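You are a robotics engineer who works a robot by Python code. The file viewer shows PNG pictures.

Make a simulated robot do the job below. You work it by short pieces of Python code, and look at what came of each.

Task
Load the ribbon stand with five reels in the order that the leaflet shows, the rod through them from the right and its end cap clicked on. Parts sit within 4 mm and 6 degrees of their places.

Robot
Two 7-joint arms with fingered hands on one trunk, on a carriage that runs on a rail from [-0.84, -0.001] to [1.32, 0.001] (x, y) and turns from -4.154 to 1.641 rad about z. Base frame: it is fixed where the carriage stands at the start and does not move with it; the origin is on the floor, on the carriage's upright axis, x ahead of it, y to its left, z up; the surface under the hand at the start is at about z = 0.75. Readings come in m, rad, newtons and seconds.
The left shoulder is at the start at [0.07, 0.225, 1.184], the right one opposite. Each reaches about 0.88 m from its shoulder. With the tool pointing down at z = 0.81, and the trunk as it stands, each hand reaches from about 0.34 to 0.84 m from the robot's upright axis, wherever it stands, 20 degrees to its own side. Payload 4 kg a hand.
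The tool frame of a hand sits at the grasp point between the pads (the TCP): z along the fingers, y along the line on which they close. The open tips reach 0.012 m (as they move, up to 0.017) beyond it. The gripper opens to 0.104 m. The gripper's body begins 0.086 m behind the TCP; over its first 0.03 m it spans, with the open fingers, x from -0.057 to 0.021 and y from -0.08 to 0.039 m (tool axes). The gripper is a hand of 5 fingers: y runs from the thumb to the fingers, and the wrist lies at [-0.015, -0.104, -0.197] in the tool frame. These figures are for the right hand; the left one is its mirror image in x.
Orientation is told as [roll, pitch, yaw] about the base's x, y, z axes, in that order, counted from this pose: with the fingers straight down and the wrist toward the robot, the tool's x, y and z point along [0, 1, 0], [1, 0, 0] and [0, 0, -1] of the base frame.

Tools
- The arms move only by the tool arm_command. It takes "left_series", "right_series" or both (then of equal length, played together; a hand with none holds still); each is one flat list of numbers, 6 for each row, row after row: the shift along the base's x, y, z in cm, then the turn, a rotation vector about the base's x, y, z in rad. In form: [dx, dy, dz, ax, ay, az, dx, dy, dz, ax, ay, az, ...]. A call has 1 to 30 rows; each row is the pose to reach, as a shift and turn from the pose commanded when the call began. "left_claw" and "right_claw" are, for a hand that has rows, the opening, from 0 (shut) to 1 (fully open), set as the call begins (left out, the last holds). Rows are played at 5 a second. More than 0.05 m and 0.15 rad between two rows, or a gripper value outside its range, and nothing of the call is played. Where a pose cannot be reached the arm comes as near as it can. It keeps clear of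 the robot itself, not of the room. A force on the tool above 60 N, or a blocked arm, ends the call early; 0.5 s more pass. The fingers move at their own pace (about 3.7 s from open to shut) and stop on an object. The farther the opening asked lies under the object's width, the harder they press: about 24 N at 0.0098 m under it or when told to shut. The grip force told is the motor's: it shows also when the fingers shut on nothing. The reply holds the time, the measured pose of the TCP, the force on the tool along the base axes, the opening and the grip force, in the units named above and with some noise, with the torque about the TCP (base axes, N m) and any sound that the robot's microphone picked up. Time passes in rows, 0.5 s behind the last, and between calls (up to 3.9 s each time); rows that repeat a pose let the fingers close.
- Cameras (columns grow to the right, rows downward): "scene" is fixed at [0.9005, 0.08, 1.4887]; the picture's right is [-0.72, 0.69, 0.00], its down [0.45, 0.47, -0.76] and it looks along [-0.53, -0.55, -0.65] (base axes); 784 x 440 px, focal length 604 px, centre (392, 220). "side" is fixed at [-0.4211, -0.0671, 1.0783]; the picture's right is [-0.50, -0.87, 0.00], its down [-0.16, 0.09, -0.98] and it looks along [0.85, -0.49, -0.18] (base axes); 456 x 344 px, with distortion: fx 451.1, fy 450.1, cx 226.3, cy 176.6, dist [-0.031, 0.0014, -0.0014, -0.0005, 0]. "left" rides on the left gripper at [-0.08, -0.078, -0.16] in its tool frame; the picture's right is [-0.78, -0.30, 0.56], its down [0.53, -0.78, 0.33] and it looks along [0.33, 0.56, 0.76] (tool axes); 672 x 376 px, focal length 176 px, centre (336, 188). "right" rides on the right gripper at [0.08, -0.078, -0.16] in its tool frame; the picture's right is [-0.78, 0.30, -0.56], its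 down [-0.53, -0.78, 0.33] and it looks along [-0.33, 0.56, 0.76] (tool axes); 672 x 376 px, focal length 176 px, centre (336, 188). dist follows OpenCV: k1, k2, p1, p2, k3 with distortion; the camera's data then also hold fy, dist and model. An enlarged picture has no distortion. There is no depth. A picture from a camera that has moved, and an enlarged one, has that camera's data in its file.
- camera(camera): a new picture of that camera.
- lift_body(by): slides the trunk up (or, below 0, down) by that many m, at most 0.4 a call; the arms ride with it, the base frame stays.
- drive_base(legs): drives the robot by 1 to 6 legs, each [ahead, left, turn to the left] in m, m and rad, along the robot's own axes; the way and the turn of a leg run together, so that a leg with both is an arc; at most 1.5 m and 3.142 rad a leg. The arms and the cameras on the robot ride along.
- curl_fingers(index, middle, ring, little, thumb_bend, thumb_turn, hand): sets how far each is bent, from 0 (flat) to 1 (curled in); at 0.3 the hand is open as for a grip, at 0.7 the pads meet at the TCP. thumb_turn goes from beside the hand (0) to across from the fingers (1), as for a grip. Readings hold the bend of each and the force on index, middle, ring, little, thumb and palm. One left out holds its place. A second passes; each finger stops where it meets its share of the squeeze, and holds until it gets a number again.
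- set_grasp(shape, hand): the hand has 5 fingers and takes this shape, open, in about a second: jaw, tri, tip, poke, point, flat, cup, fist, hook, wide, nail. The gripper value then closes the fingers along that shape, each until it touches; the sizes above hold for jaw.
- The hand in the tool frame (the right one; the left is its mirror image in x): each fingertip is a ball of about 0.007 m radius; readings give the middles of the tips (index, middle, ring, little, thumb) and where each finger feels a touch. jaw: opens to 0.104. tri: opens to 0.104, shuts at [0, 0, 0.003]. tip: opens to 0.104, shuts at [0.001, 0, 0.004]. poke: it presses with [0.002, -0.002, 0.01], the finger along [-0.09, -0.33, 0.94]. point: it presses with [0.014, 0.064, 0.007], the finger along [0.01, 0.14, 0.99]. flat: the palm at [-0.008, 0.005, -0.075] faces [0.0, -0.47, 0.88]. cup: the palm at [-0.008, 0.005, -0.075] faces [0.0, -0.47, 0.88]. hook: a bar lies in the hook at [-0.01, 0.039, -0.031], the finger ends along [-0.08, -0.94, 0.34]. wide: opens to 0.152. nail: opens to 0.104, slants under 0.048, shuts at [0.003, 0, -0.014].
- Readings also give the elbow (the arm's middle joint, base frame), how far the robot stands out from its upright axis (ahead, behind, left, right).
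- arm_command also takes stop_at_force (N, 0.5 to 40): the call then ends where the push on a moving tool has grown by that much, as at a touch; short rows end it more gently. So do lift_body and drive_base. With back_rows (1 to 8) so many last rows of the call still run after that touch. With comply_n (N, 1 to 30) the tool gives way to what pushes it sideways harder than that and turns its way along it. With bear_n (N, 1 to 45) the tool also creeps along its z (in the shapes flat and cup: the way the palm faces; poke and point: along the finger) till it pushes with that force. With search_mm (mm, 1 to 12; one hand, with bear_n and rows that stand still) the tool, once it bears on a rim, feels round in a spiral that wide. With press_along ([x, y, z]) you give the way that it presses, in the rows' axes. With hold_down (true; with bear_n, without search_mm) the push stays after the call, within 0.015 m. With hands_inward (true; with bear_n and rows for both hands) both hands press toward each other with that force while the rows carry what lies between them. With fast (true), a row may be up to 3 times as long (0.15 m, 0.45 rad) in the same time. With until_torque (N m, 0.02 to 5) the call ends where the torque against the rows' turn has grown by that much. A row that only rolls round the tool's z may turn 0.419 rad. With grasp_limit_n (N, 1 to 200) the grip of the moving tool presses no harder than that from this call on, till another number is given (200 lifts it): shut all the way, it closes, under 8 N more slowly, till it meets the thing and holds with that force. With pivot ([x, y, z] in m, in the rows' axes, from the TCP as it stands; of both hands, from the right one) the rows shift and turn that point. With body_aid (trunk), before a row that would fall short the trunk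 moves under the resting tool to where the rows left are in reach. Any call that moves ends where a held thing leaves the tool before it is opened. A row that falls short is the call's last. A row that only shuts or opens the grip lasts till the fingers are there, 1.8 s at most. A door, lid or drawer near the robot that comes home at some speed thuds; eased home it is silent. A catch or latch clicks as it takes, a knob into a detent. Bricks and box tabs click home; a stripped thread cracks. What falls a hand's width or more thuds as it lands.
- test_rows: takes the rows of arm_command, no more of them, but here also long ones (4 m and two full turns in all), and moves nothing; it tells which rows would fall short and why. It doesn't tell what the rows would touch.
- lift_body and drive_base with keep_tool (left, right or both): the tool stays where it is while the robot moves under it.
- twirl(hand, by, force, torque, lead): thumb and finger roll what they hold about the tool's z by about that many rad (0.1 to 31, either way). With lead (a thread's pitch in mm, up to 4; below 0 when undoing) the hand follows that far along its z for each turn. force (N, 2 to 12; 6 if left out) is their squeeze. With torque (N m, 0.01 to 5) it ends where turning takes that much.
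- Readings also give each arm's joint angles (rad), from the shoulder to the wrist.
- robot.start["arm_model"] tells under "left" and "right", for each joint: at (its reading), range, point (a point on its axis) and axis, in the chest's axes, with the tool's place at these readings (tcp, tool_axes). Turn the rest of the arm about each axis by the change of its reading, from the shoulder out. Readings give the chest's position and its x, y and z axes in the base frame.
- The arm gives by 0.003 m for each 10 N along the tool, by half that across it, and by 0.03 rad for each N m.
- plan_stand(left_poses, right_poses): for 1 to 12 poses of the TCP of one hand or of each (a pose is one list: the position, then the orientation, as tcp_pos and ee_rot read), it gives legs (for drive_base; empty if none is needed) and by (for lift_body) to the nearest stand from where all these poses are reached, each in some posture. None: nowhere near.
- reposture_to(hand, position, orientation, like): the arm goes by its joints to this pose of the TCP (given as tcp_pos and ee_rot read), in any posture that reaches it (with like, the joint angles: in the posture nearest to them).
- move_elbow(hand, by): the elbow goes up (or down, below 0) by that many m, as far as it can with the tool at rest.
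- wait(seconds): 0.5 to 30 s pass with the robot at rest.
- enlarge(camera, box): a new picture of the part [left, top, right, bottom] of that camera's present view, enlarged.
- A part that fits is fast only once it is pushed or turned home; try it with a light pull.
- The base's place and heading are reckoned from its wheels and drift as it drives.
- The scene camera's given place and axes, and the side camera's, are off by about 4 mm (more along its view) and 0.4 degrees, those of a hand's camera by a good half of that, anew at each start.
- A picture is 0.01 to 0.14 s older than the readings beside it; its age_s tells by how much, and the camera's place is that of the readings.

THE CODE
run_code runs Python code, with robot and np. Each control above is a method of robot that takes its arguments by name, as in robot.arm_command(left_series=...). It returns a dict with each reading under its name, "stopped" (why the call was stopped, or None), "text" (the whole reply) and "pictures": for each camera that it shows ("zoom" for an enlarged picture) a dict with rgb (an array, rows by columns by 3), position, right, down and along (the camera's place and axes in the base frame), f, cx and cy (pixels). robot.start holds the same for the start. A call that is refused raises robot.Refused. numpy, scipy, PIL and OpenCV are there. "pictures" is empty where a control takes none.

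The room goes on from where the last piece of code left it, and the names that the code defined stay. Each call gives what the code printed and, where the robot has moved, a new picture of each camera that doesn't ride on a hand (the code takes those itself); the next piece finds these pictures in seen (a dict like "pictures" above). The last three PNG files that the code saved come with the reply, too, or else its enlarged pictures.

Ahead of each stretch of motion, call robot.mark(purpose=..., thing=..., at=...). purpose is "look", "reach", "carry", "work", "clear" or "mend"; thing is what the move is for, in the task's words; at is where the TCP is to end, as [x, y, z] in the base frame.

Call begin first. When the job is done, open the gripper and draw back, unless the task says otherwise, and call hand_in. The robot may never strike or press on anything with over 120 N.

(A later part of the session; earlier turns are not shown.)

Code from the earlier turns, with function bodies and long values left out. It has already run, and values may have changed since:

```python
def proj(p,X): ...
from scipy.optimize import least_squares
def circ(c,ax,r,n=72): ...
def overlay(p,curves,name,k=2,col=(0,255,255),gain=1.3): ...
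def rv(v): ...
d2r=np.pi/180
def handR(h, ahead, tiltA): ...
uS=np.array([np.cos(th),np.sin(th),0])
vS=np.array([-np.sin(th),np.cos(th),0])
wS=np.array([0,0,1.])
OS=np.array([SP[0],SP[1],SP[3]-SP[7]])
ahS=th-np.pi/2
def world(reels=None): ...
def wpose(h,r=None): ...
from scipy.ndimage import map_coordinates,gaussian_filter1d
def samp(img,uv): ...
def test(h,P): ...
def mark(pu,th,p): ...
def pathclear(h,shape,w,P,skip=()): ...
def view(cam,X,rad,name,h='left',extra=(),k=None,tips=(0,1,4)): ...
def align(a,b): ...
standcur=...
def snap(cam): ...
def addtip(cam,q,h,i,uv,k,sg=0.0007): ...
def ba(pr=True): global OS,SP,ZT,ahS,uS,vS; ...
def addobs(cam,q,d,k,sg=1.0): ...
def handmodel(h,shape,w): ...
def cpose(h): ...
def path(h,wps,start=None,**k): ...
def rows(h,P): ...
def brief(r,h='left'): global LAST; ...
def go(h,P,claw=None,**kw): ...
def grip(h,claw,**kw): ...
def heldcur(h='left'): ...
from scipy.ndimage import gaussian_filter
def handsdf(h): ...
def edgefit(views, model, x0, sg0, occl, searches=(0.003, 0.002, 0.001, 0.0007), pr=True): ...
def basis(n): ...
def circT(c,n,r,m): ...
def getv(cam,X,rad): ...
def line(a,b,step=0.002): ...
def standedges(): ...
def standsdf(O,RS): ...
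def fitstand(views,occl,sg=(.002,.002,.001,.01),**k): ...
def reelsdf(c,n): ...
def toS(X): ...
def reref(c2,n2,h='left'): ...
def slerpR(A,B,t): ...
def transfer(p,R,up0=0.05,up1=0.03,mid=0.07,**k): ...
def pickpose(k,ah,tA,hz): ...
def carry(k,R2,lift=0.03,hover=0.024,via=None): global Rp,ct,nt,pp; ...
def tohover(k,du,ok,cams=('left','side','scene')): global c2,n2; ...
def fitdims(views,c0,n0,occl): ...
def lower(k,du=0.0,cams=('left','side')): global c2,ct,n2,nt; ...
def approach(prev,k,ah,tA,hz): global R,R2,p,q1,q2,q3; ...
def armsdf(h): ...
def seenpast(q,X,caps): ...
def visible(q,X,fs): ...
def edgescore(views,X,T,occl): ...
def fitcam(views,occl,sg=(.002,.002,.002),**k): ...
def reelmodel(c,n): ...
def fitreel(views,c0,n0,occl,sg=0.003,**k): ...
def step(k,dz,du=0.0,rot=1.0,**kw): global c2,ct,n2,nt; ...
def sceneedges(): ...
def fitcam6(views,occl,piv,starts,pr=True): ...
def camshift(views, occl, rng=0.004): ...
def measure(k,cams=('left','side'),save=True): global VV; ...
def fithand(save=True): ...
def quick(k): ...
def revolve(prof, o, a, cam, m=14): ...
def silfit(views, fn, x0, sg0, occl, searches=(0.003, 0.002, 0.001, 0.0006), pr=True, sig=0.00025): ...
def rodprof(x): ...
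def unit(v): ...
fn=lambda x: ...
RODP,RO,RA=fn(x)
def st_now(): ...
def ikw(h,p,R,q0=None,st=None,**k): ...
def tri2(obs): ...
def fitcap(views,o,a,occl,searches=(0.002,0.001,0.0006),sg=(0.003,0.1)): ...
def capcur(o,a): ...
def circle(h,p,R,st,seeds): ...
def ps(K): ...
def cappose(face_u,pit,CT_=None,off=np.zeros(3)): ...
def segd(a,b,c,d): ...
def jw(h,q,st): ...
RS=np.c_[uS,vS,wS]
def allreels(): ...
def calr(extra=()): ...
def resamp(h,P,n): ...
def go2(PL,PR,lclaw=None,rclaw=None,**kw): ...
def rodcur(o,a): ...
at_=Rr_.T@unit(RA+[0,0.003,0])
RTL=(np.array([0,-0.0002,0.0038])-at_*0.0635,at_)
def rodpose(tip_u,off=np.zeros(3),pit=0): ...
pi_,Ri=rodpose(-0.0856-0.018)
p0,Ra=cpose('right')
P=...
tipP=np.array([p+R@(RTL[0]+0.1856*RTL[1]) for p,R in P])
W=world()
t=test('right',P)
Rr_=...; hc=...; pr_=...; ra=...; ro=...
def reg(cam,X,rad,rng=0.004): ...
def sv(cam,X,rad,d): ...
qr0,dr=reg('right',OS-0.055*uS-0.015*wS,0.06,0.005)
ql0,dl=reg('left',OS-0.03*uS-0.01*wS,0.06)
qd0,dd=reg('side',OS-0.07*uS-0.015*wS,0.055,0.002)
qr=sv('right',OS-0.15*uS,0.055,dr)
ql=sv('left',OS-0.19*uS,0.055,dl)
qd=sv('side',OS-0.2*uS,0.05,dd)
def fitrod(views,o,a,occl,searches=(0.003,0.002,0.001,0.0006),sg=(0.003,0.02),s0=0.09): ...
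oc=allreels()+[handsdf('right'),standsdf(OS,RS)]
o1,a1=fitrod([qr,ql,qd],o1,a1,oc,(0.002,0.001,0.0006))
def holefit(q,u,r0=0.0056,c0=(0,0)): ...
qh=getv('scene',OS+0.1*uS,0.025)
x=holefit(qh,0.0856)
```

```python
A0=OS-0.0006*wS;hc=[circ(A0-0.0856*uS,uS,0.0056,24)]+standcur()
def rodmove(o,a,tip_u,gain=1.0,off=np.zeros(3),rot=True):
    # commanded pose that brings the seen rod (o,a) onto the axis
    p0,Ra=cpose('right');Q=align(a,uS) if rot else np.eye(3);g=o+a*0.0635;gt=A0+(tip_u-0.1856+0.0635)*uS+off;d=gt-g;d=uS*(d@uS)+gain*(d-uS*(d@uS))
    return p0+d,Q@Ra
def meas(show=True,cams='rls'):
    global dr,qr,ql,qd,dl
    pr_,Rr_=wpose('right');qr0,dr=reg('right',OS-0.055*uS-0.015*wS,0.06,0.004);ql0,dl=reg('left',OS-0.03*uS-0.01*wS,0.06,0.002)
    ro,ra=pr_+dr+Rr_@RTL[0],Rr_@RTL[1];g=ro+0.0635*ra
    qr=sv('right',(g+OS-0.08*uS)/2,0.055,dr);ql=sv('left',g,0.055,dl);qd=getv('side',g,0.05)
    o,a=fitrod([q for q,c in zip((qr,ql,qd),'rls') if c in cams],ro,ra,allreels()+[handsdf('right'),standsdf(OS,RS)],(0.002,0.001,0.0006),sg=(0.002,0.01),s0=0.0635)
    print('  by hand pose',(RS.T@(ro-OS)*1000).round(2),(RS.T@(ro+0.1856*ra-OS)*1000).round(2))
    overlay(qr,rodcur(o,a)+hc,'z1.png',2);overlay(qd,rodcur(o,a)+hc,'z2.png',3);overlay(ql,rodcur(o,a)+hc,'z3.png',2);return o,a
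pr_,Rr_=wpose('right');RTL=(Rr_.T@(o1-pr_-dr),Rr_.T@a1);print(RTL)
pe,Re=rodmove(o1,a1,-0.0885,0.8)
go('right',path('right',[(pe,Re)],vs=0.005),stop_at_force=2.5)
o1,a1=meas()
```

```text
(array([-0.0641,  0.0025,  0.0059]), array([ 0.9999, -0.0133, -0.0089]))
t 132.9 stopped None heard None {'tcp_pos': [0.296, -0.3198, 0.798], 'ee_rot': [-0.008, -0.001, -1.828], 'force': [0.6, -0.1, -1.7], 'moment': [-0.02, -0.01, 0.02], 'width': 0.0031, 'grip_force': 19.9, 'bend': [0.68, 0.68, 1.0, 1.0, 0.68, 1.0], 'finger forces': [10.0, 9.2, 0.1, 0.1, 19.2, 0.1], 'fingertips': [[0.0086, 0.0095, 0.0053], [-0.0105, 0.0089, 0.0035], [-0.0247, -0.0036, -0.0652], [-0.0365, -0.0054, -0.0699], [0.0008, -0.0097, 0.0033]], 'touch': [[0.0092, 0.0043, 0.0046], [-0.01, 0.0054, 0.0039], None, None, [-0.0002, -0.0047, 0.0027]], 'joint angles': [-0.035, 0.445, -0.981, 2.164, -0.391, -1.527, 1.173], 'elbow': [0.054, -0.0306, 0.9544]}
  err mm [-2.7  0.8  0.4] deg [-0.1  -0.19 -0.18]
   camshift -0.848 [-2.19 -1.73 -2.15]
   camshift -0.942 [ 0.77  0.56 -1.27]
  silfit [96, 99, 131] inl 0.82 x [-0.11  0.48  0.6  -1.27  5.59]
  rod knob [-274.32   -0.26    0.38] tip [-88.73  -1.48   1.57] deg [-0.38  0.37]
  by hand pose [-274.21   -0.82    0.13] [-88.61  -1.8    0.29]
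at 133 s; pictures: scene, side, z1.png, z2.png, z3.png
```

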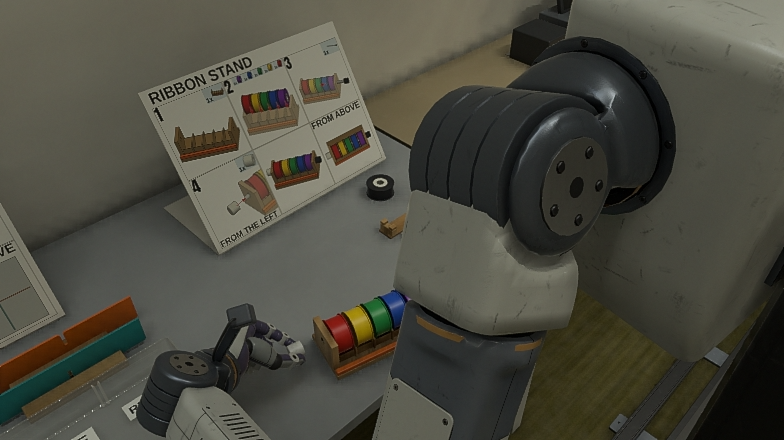

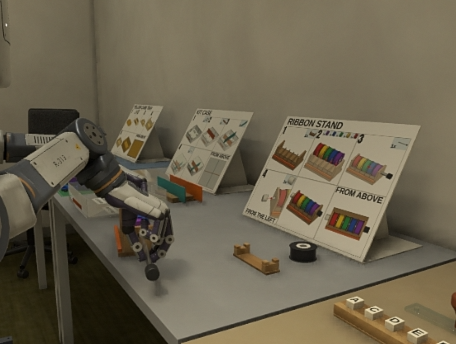

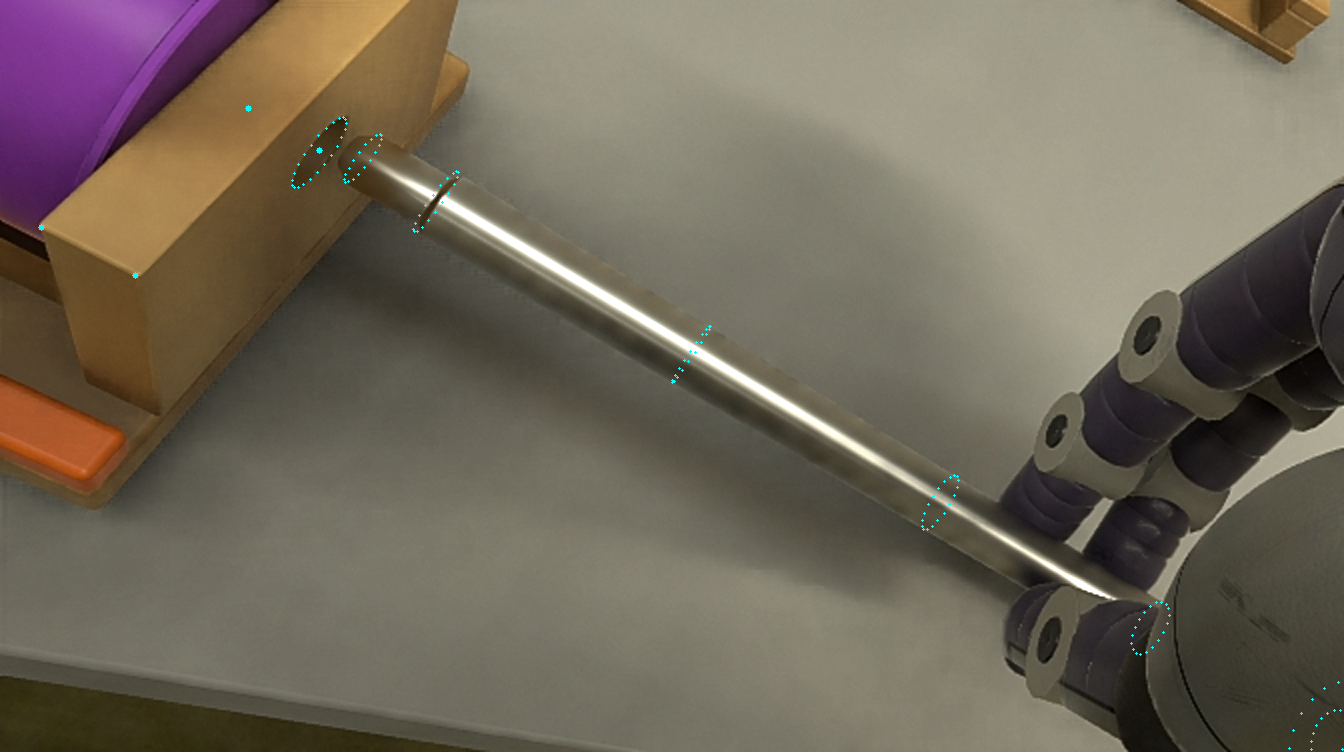

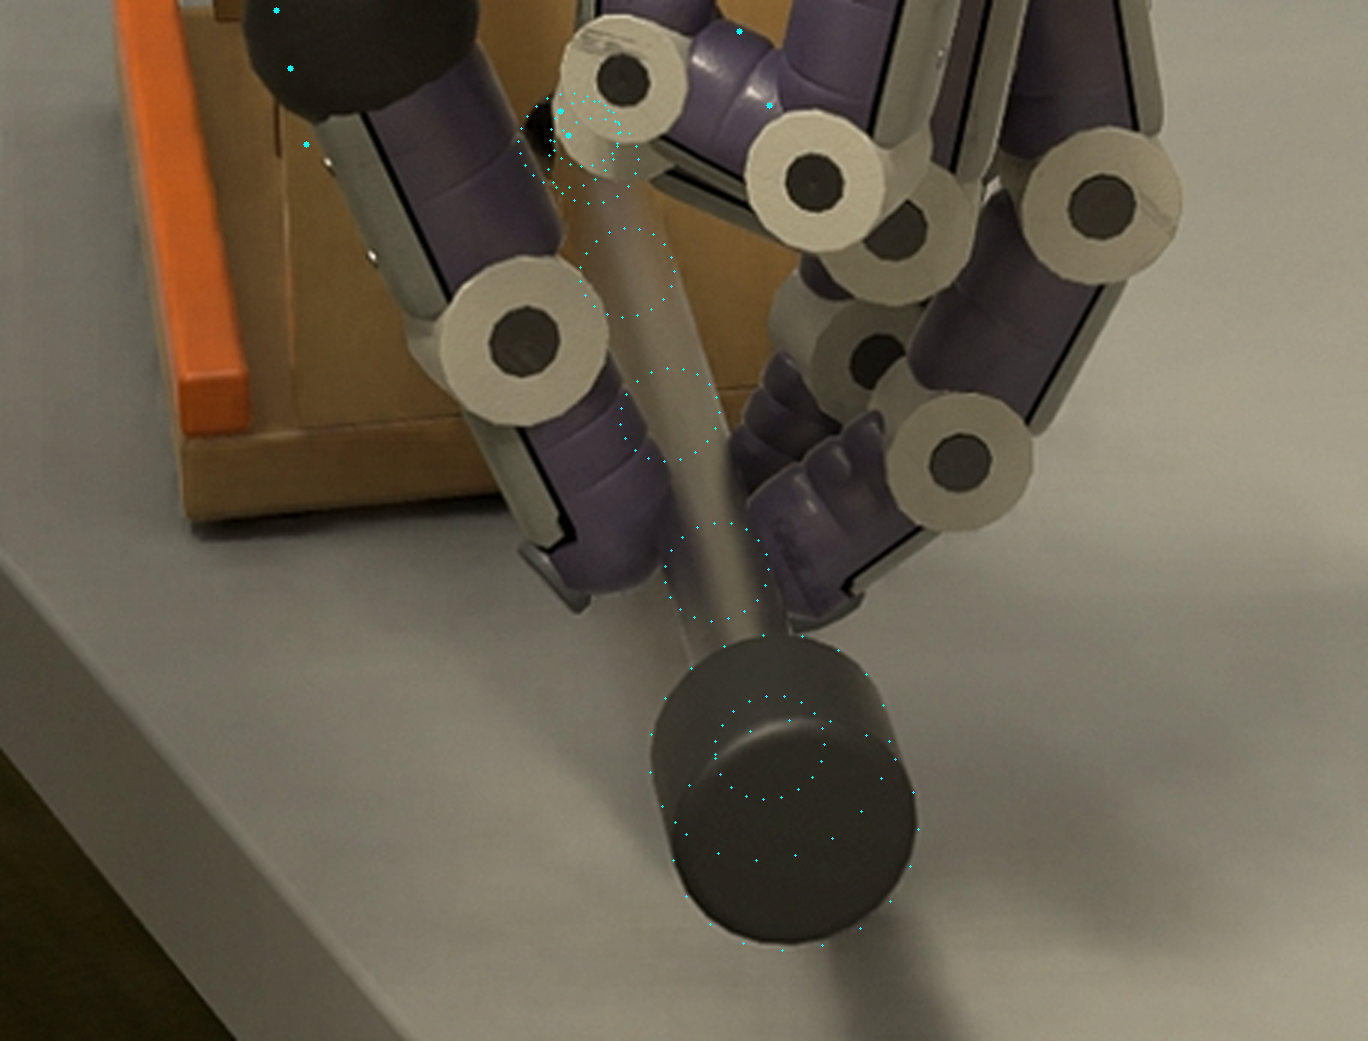

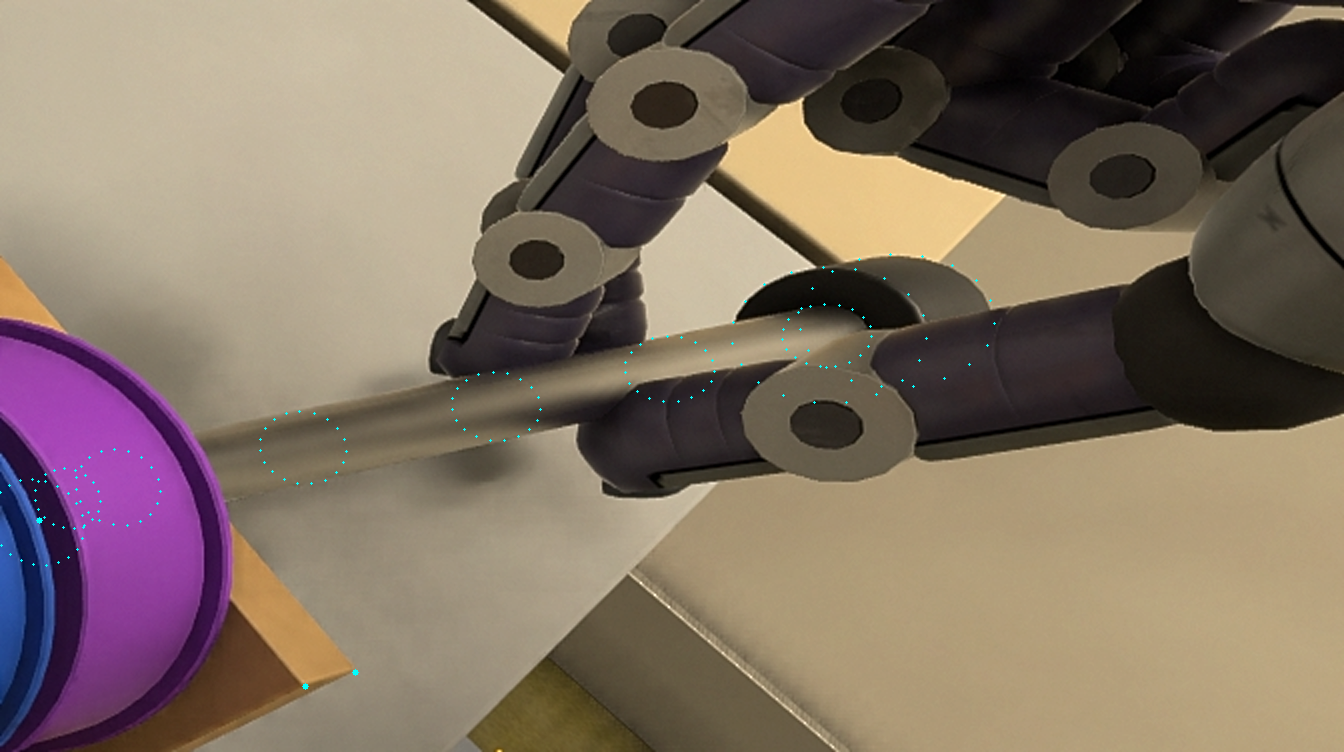

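```python
a2=unit(a1-0.002*wS);pe,Re=rodmove(o1,a2,-0.0868,0.85)
P=[(pe-0.001*uS,Re),(pe,Re),(pe+0.002*uS,Re),(pe+0.005*uS,Re),(pe+0.008*uS,Re)]
mark('work','rod',OS-0.107*uS+[0,0,0.004]);go('right',P,stop_at_force=2.5)
o1,a1=meas()
```

```text
t 134.3 stopped None heard None {'tcp_pos': [0.3078, -0.3215, 0.7963], 'ee_rot': [-0.016, 0.003, -1.823], 'force': [0.7, 0.0, -0.6], 'moment': [0.03, 0.03, -0.03], 'width': 0.0031, 'grip_force': 20.4, 'bend': [0.68, 0.68, 1.0, 1.0, 0.68, 1.0], 'finger forces': [10.0, 9.3, 0.0, 0.1, 19.2, 0.0], 'fingertips': [[0.0086, 0.0095, 0.0053], [-0.0105, 0.0089, 0.0035], [-0.0247, -0.0036, -0.0652], [-0.0365, -0.0054, -0.0699], [0.0008, -0.0097, 0.0033]], 'touch': [[0.0089, 0.0044, 0.0036], [-0.01, 0.0048, 0.0039], None, None, [-0.0001, -0.0045, 0.0032]], 'joint angles': [-0.012, 0.422, -1.007, 2.14, -0.391, -1.545, 1.173], 'elbow': [0.0601, -0.037, 0.9499]}
  err mm [-0.7  0.9 -0.3] deg [ 0.18 -0.05 -0.27]
   camshift -0.857 [-0.48 -0.97 -1.36]
   camshift -0.953 [ 0.69  0.57 -1.39]
  silfit [70, 91, 112] inl 0.84 x [-0.12  0.09  0.26 -2.96 -3.93]
  rod knob [-264.2    -0.46   -1.33] tip [-78.61  -1.07  -3.38] deg [-0.19 -0.63]
  by hand pose [-264.09   -0.74   -1.85] [-78.49  -0.8   -3.16]
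at 134 s; pictures: scene, side, z1.png, z2.png, z3.png
```

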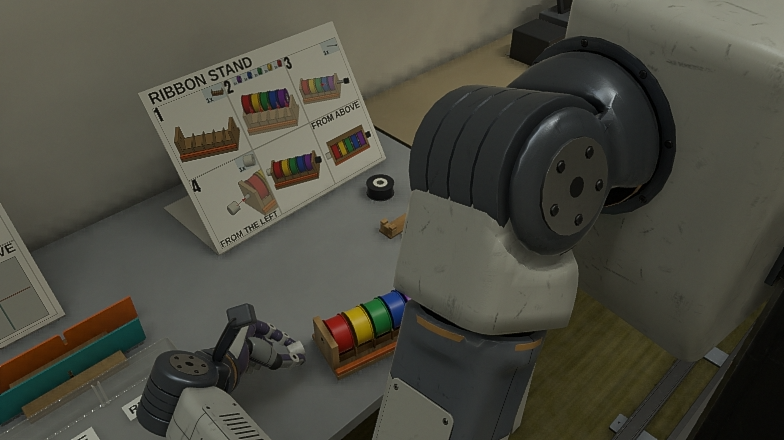

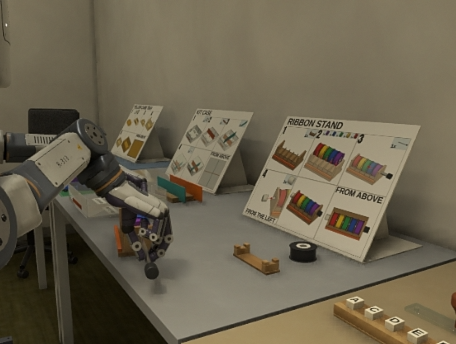

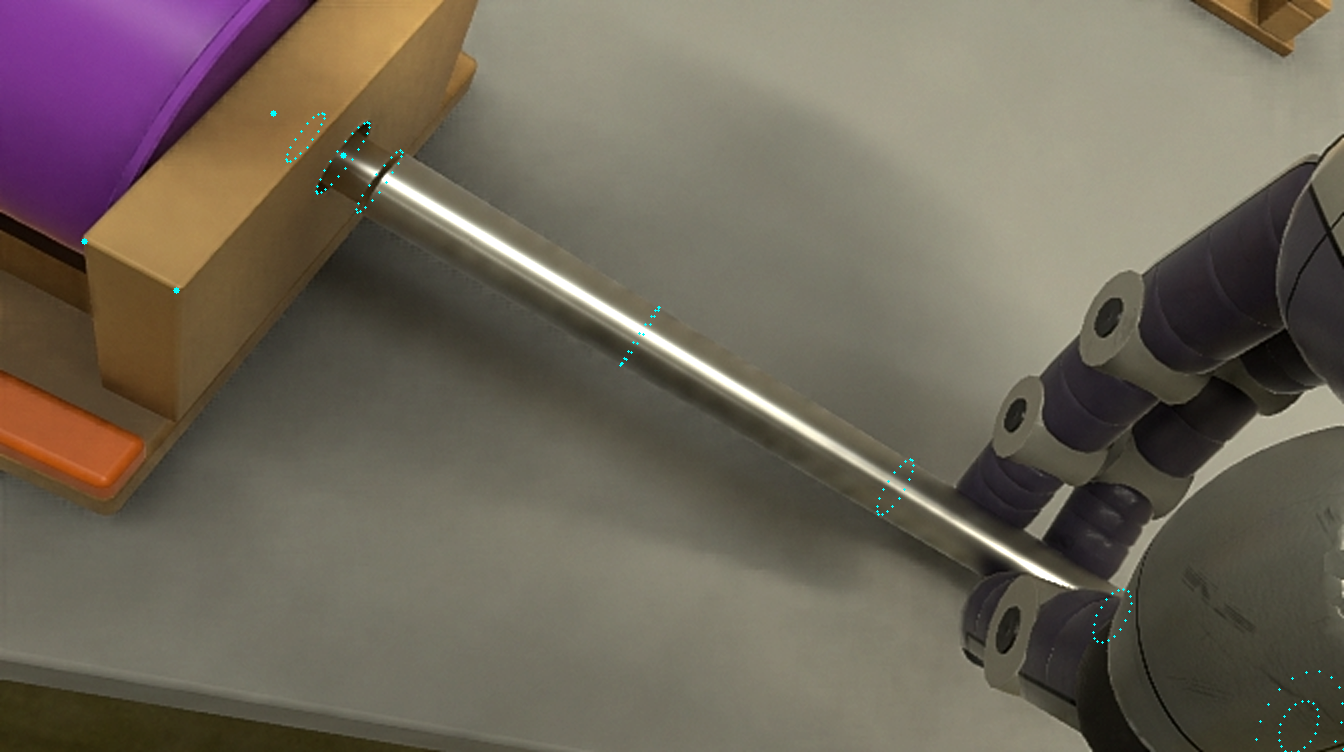

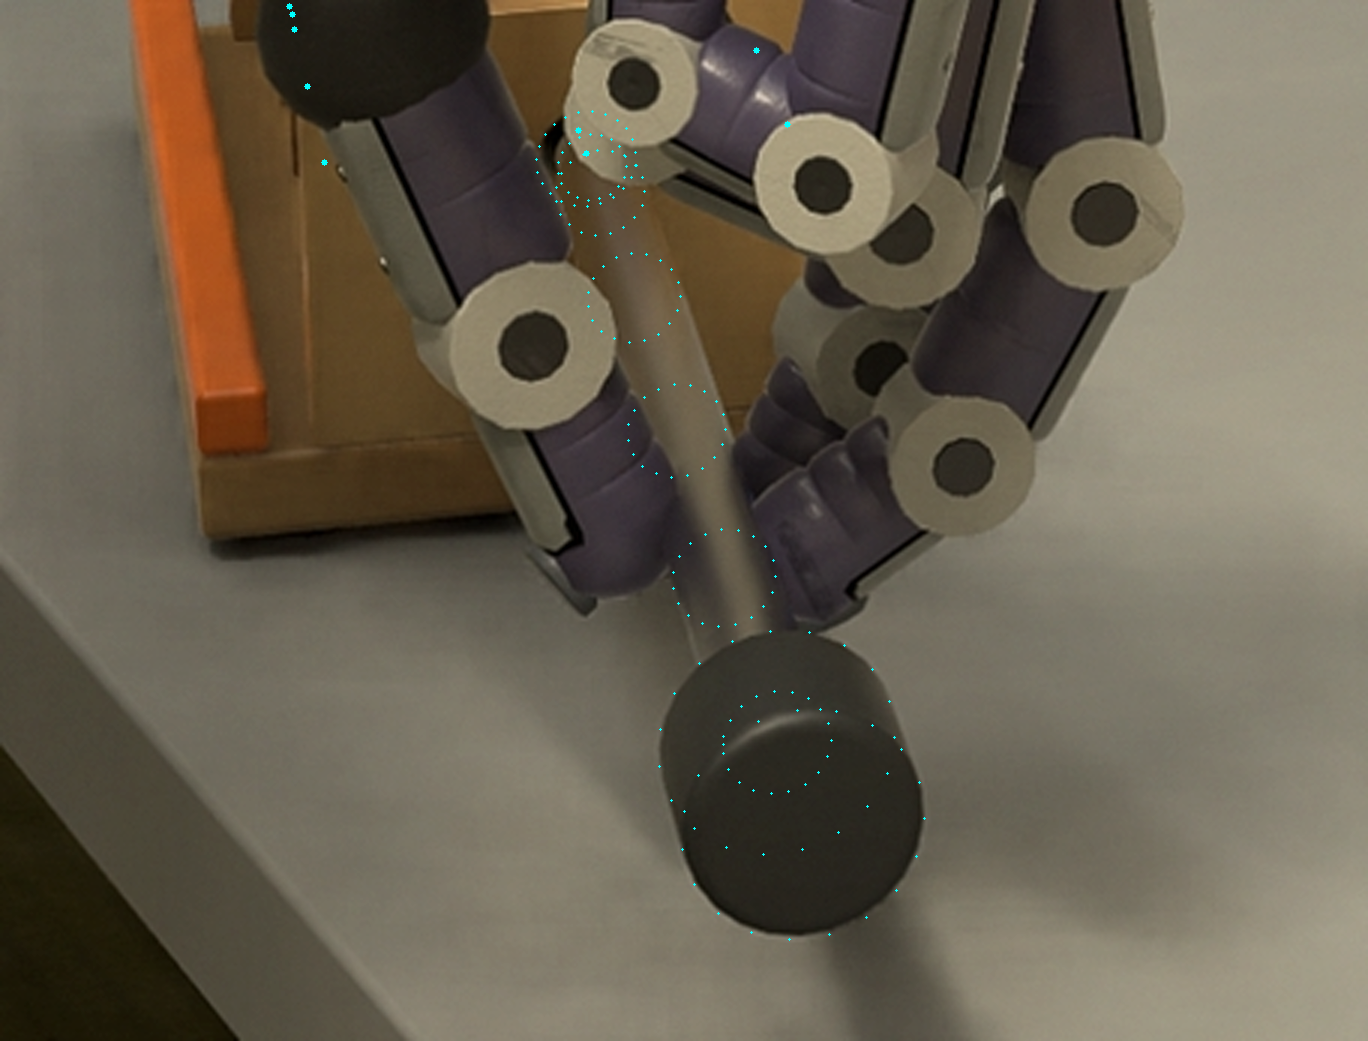

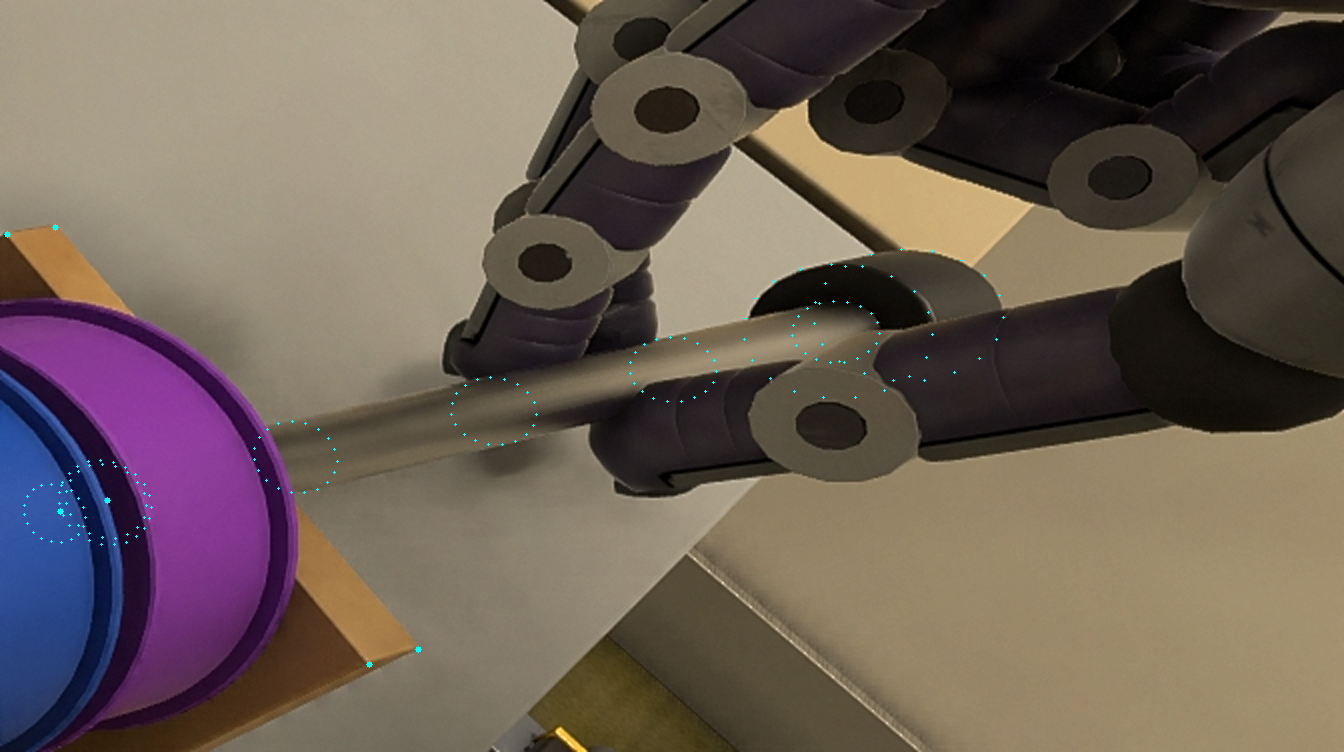

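```python
p0,Ra=cpose('right');pb=p0+0.0010*wS+0.0004*vS
P=[(pb+d*uS,Ra) for d in(0.001,0.003,0.005,0.008,0.012,0.016,0.020,0.024,0.028)]
go('right',P,stop_at_force=3)
def standshift():
    q=getv('scene',OS+0.04*uS-0.01*wS,0.045);return camshift([q],allreels()+[handsdf('left')],rng=0.002),q
standshift();o1,a1=meas()
```

```text
t 136.6 stopped None heard None {'tcp_pos': [0.3355, -0.3274, 0.7976], 'ee_rot': [-0.018, 0.001, -1.82], 'force': [0.4, -0.4, -1.3], 'moment': [0.01, -0.03, -0.01], 'width': 0.0031, 'grip_force': 20.4, 'bend': [0.68, 0.68, 1.0, 1.0, 0.68, 1.0], 'finger forces': [10.0, 9.2, 0.1, 0.0, 19.1, 0.1], 'fingertips': [[0.0086, 0.0095, 0.0053], [-0.0105, 0.0089, 0.0035], [-0.0247, -0.0036, -0.0652], [-0.0365, -0.0054, -0.0699], [0.0008, -0.0097, 0.0033]], 'touch': [[0.0084, 0.0032, 0.0043], [-0.01, 0.0041, 0.0042], None, None, [0.0003, -0.005, 0.0032]], 'joint angles': [0.01, 0.333, -1.031, 2.091, -0.424, -1.576, 1.159], 'elbow': [0.085, -0.0516, 0.9389]}
  err mm [-0.3  1.2  0. ] deg [ 0.09  0.09 -0.1 ]
   camshift -0.906 [2.11 4.96 6.39]
   camshift -0.857 [-0.4  -0.03 -1.82]
   camshift -0.967 [ 0.71  0.59 -1.35]
  silfit [51, 74, 96] inl 0.84 x [ 0.15  0.34  0.2  -6.15 -3.42]
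  rod knob [-235.72   -0.35    0.46] tip [-50.14  -0.99  -1.87] deg [-0.2  -0.72]
  by hand pose [-235.87   -1.07    0.04] [-50.28  -0.58  -1.65]
at 137 s; pictures: scene, side, z1.png, z2.png, z3.png
```

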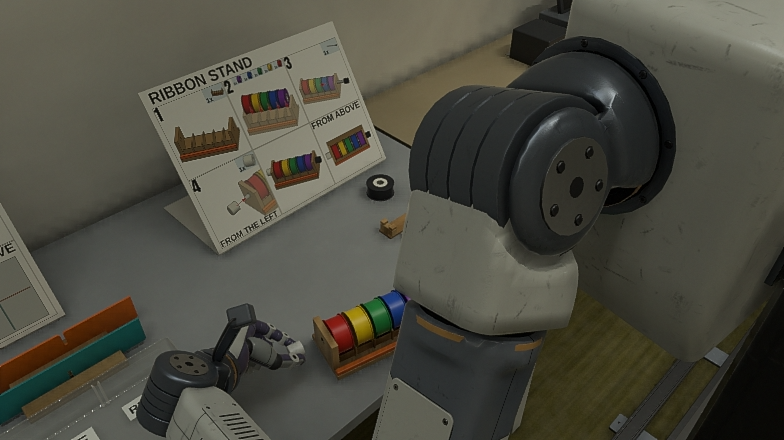

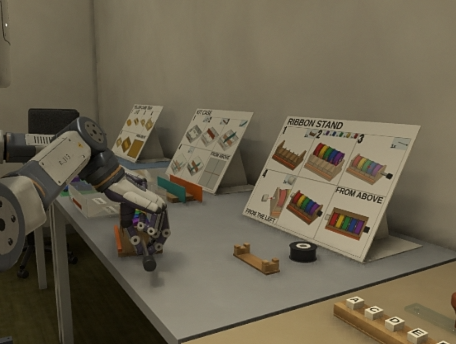

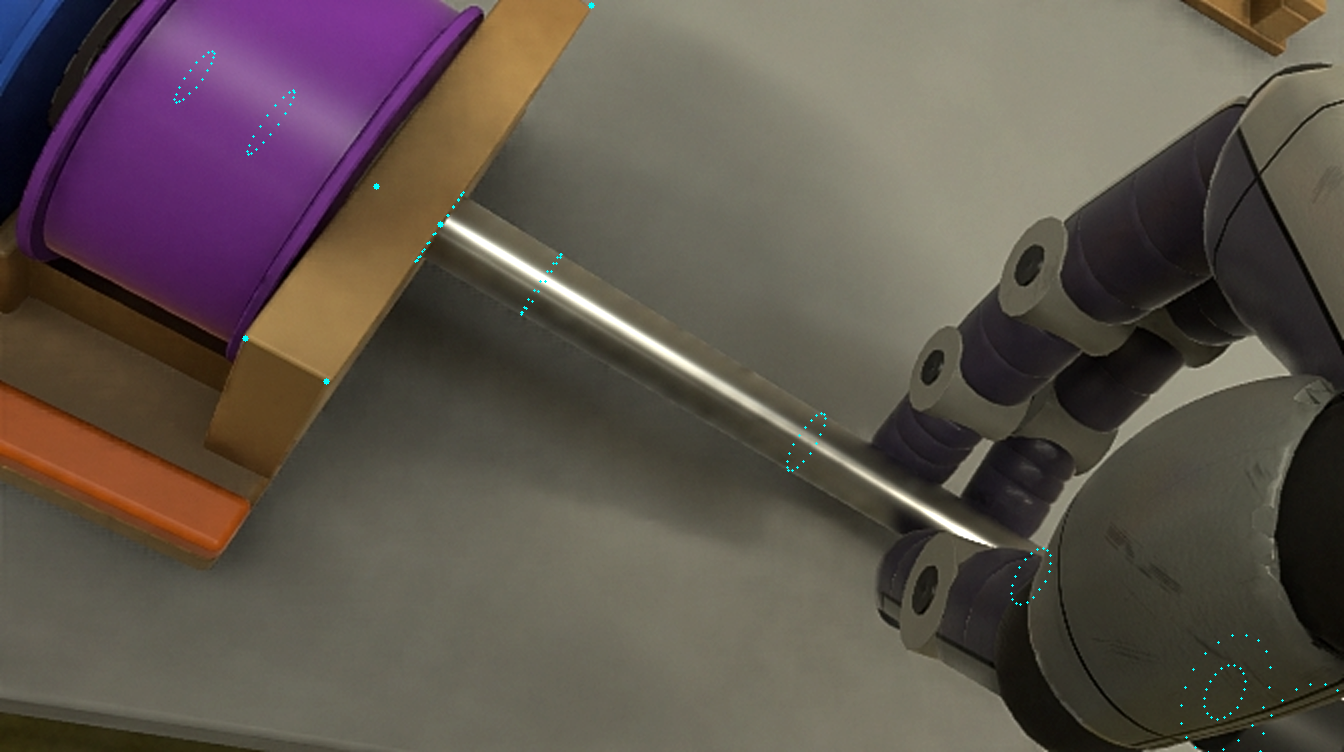

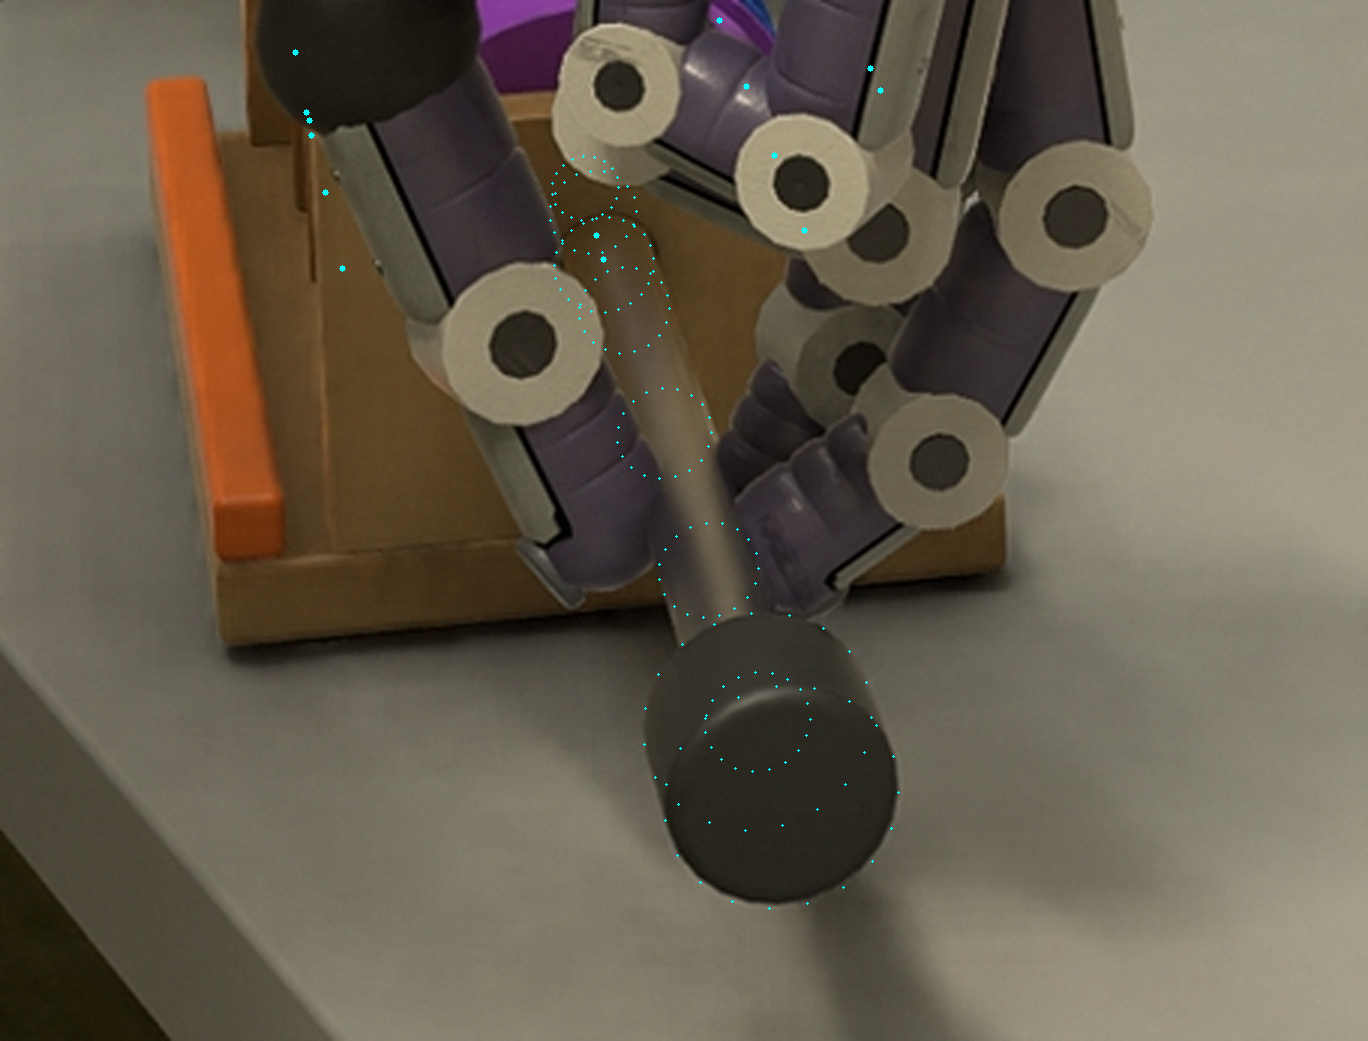

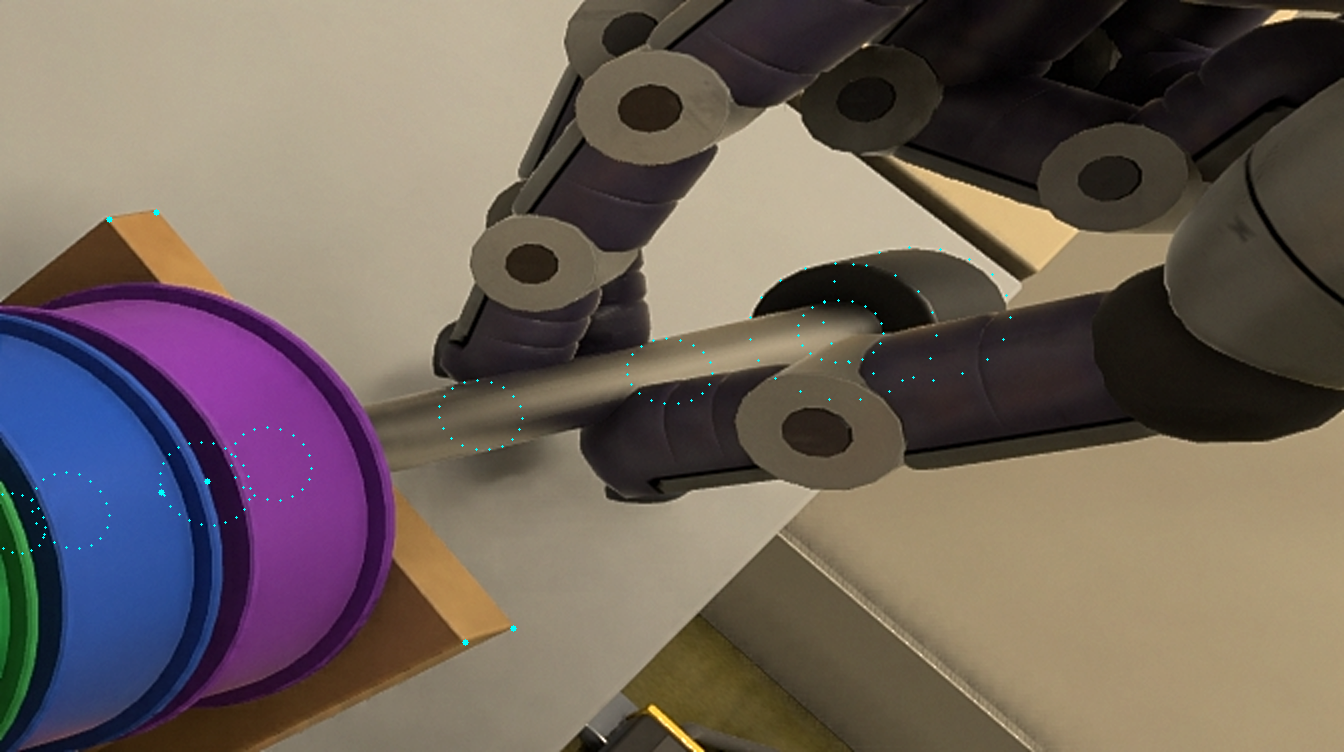

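```python
p0,Ra=cpose('right');Re=align(unit(uS-0.005*wS),uS)@Ra;pe=p0+0.063*uS+0.0004*vS-0.0002*wS
P=path('right',[(pe,Re)],vs=0.0043);print(pathclear('right','tri',0.004,P,('rod',)));t=test('right',P)
if 'every row' in t['text']: go('right',P,stop_at_force=3.5)
o1,a1=meas()
q=sv('right',OS-0.05*uS,0.09,dr);overlay(q,hc,'z1.png',2)
```

```text
[(3.9, 'wallR', 'idx', 14), (15.3, 'purple', 'idx', 14), (22.0, 'base', 'idxtip', 14), (35.0, 'table', 'thtip', 12)]
15 rows: every row is in reach
right fingertips at the last pose, as now bent (base frame): [[0.403, -0.354, 0.792], [0.385, -0.349, 0.793], [0.374, -0.333, 0.862], [0.363, -0.329, 0.867], [0.399, -0.333, 0.794]]
t 139.9 stopped None heard None {'tcp_pos': [0.3964, -0.3432, 0.7972], 'ee_rot': [-0.01, 0.0, -1.82], 'force': [-0.6, 0.7, -1.7], 'moment': [-0.01, -0.03, 0.03], 'width': 0.003, 'grip_force': 20.0, 'bend': [0.68, 0.69, 1.0, 1.0, 0.68, 1.0], 'finger forces': [9.7, 8.9, 0.0, 0.0, 18.5, 0.1], 'fingertips': [[0.0092, 0.0081, 0.0038], [-0.0105, 0.0089, 0.0035], [-0.0247, -0.0036, -0.0652], [-0.0365, -0.0054, -0.0699], [0.0008, -0.0097, 0.0033]], 'touch': [[0.0089, 0.004, 0.0031], [-0.0103, 0.0042, 0.0043], None, None, [0.0001, -0.0049, 0.0035]], 'joint angles': [0.063, 0.161, -1.089, 1.95, -0.482, -1.609, 1.168], 'elbow': [0.1423, -0.0689, 0.9343]}
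  err mm [-0.7 -0.1 -0.2] deg [-0.01 -0.06 -0.1 ]
   camshift -0.889 [-0.29 -1.29 -3.17]
   camshift -1.0 [ 0.81  0.65 -1.16]
  silfit [44, 46, 76] inl 0.84 x [-0.88  0.17 -0.9  -3.63 -6.07]
  rod knob [-173.9    -0.37   -0.03] tip [11.69 -0.55 -1.37] deg [-0.05 -0.41]
  by hand pose [-173.02   -0.77    0.49] [12.58 -0.27  0.27]
at 140 s; pictures: scene, side, z2.png, z3.png, z1.png
```

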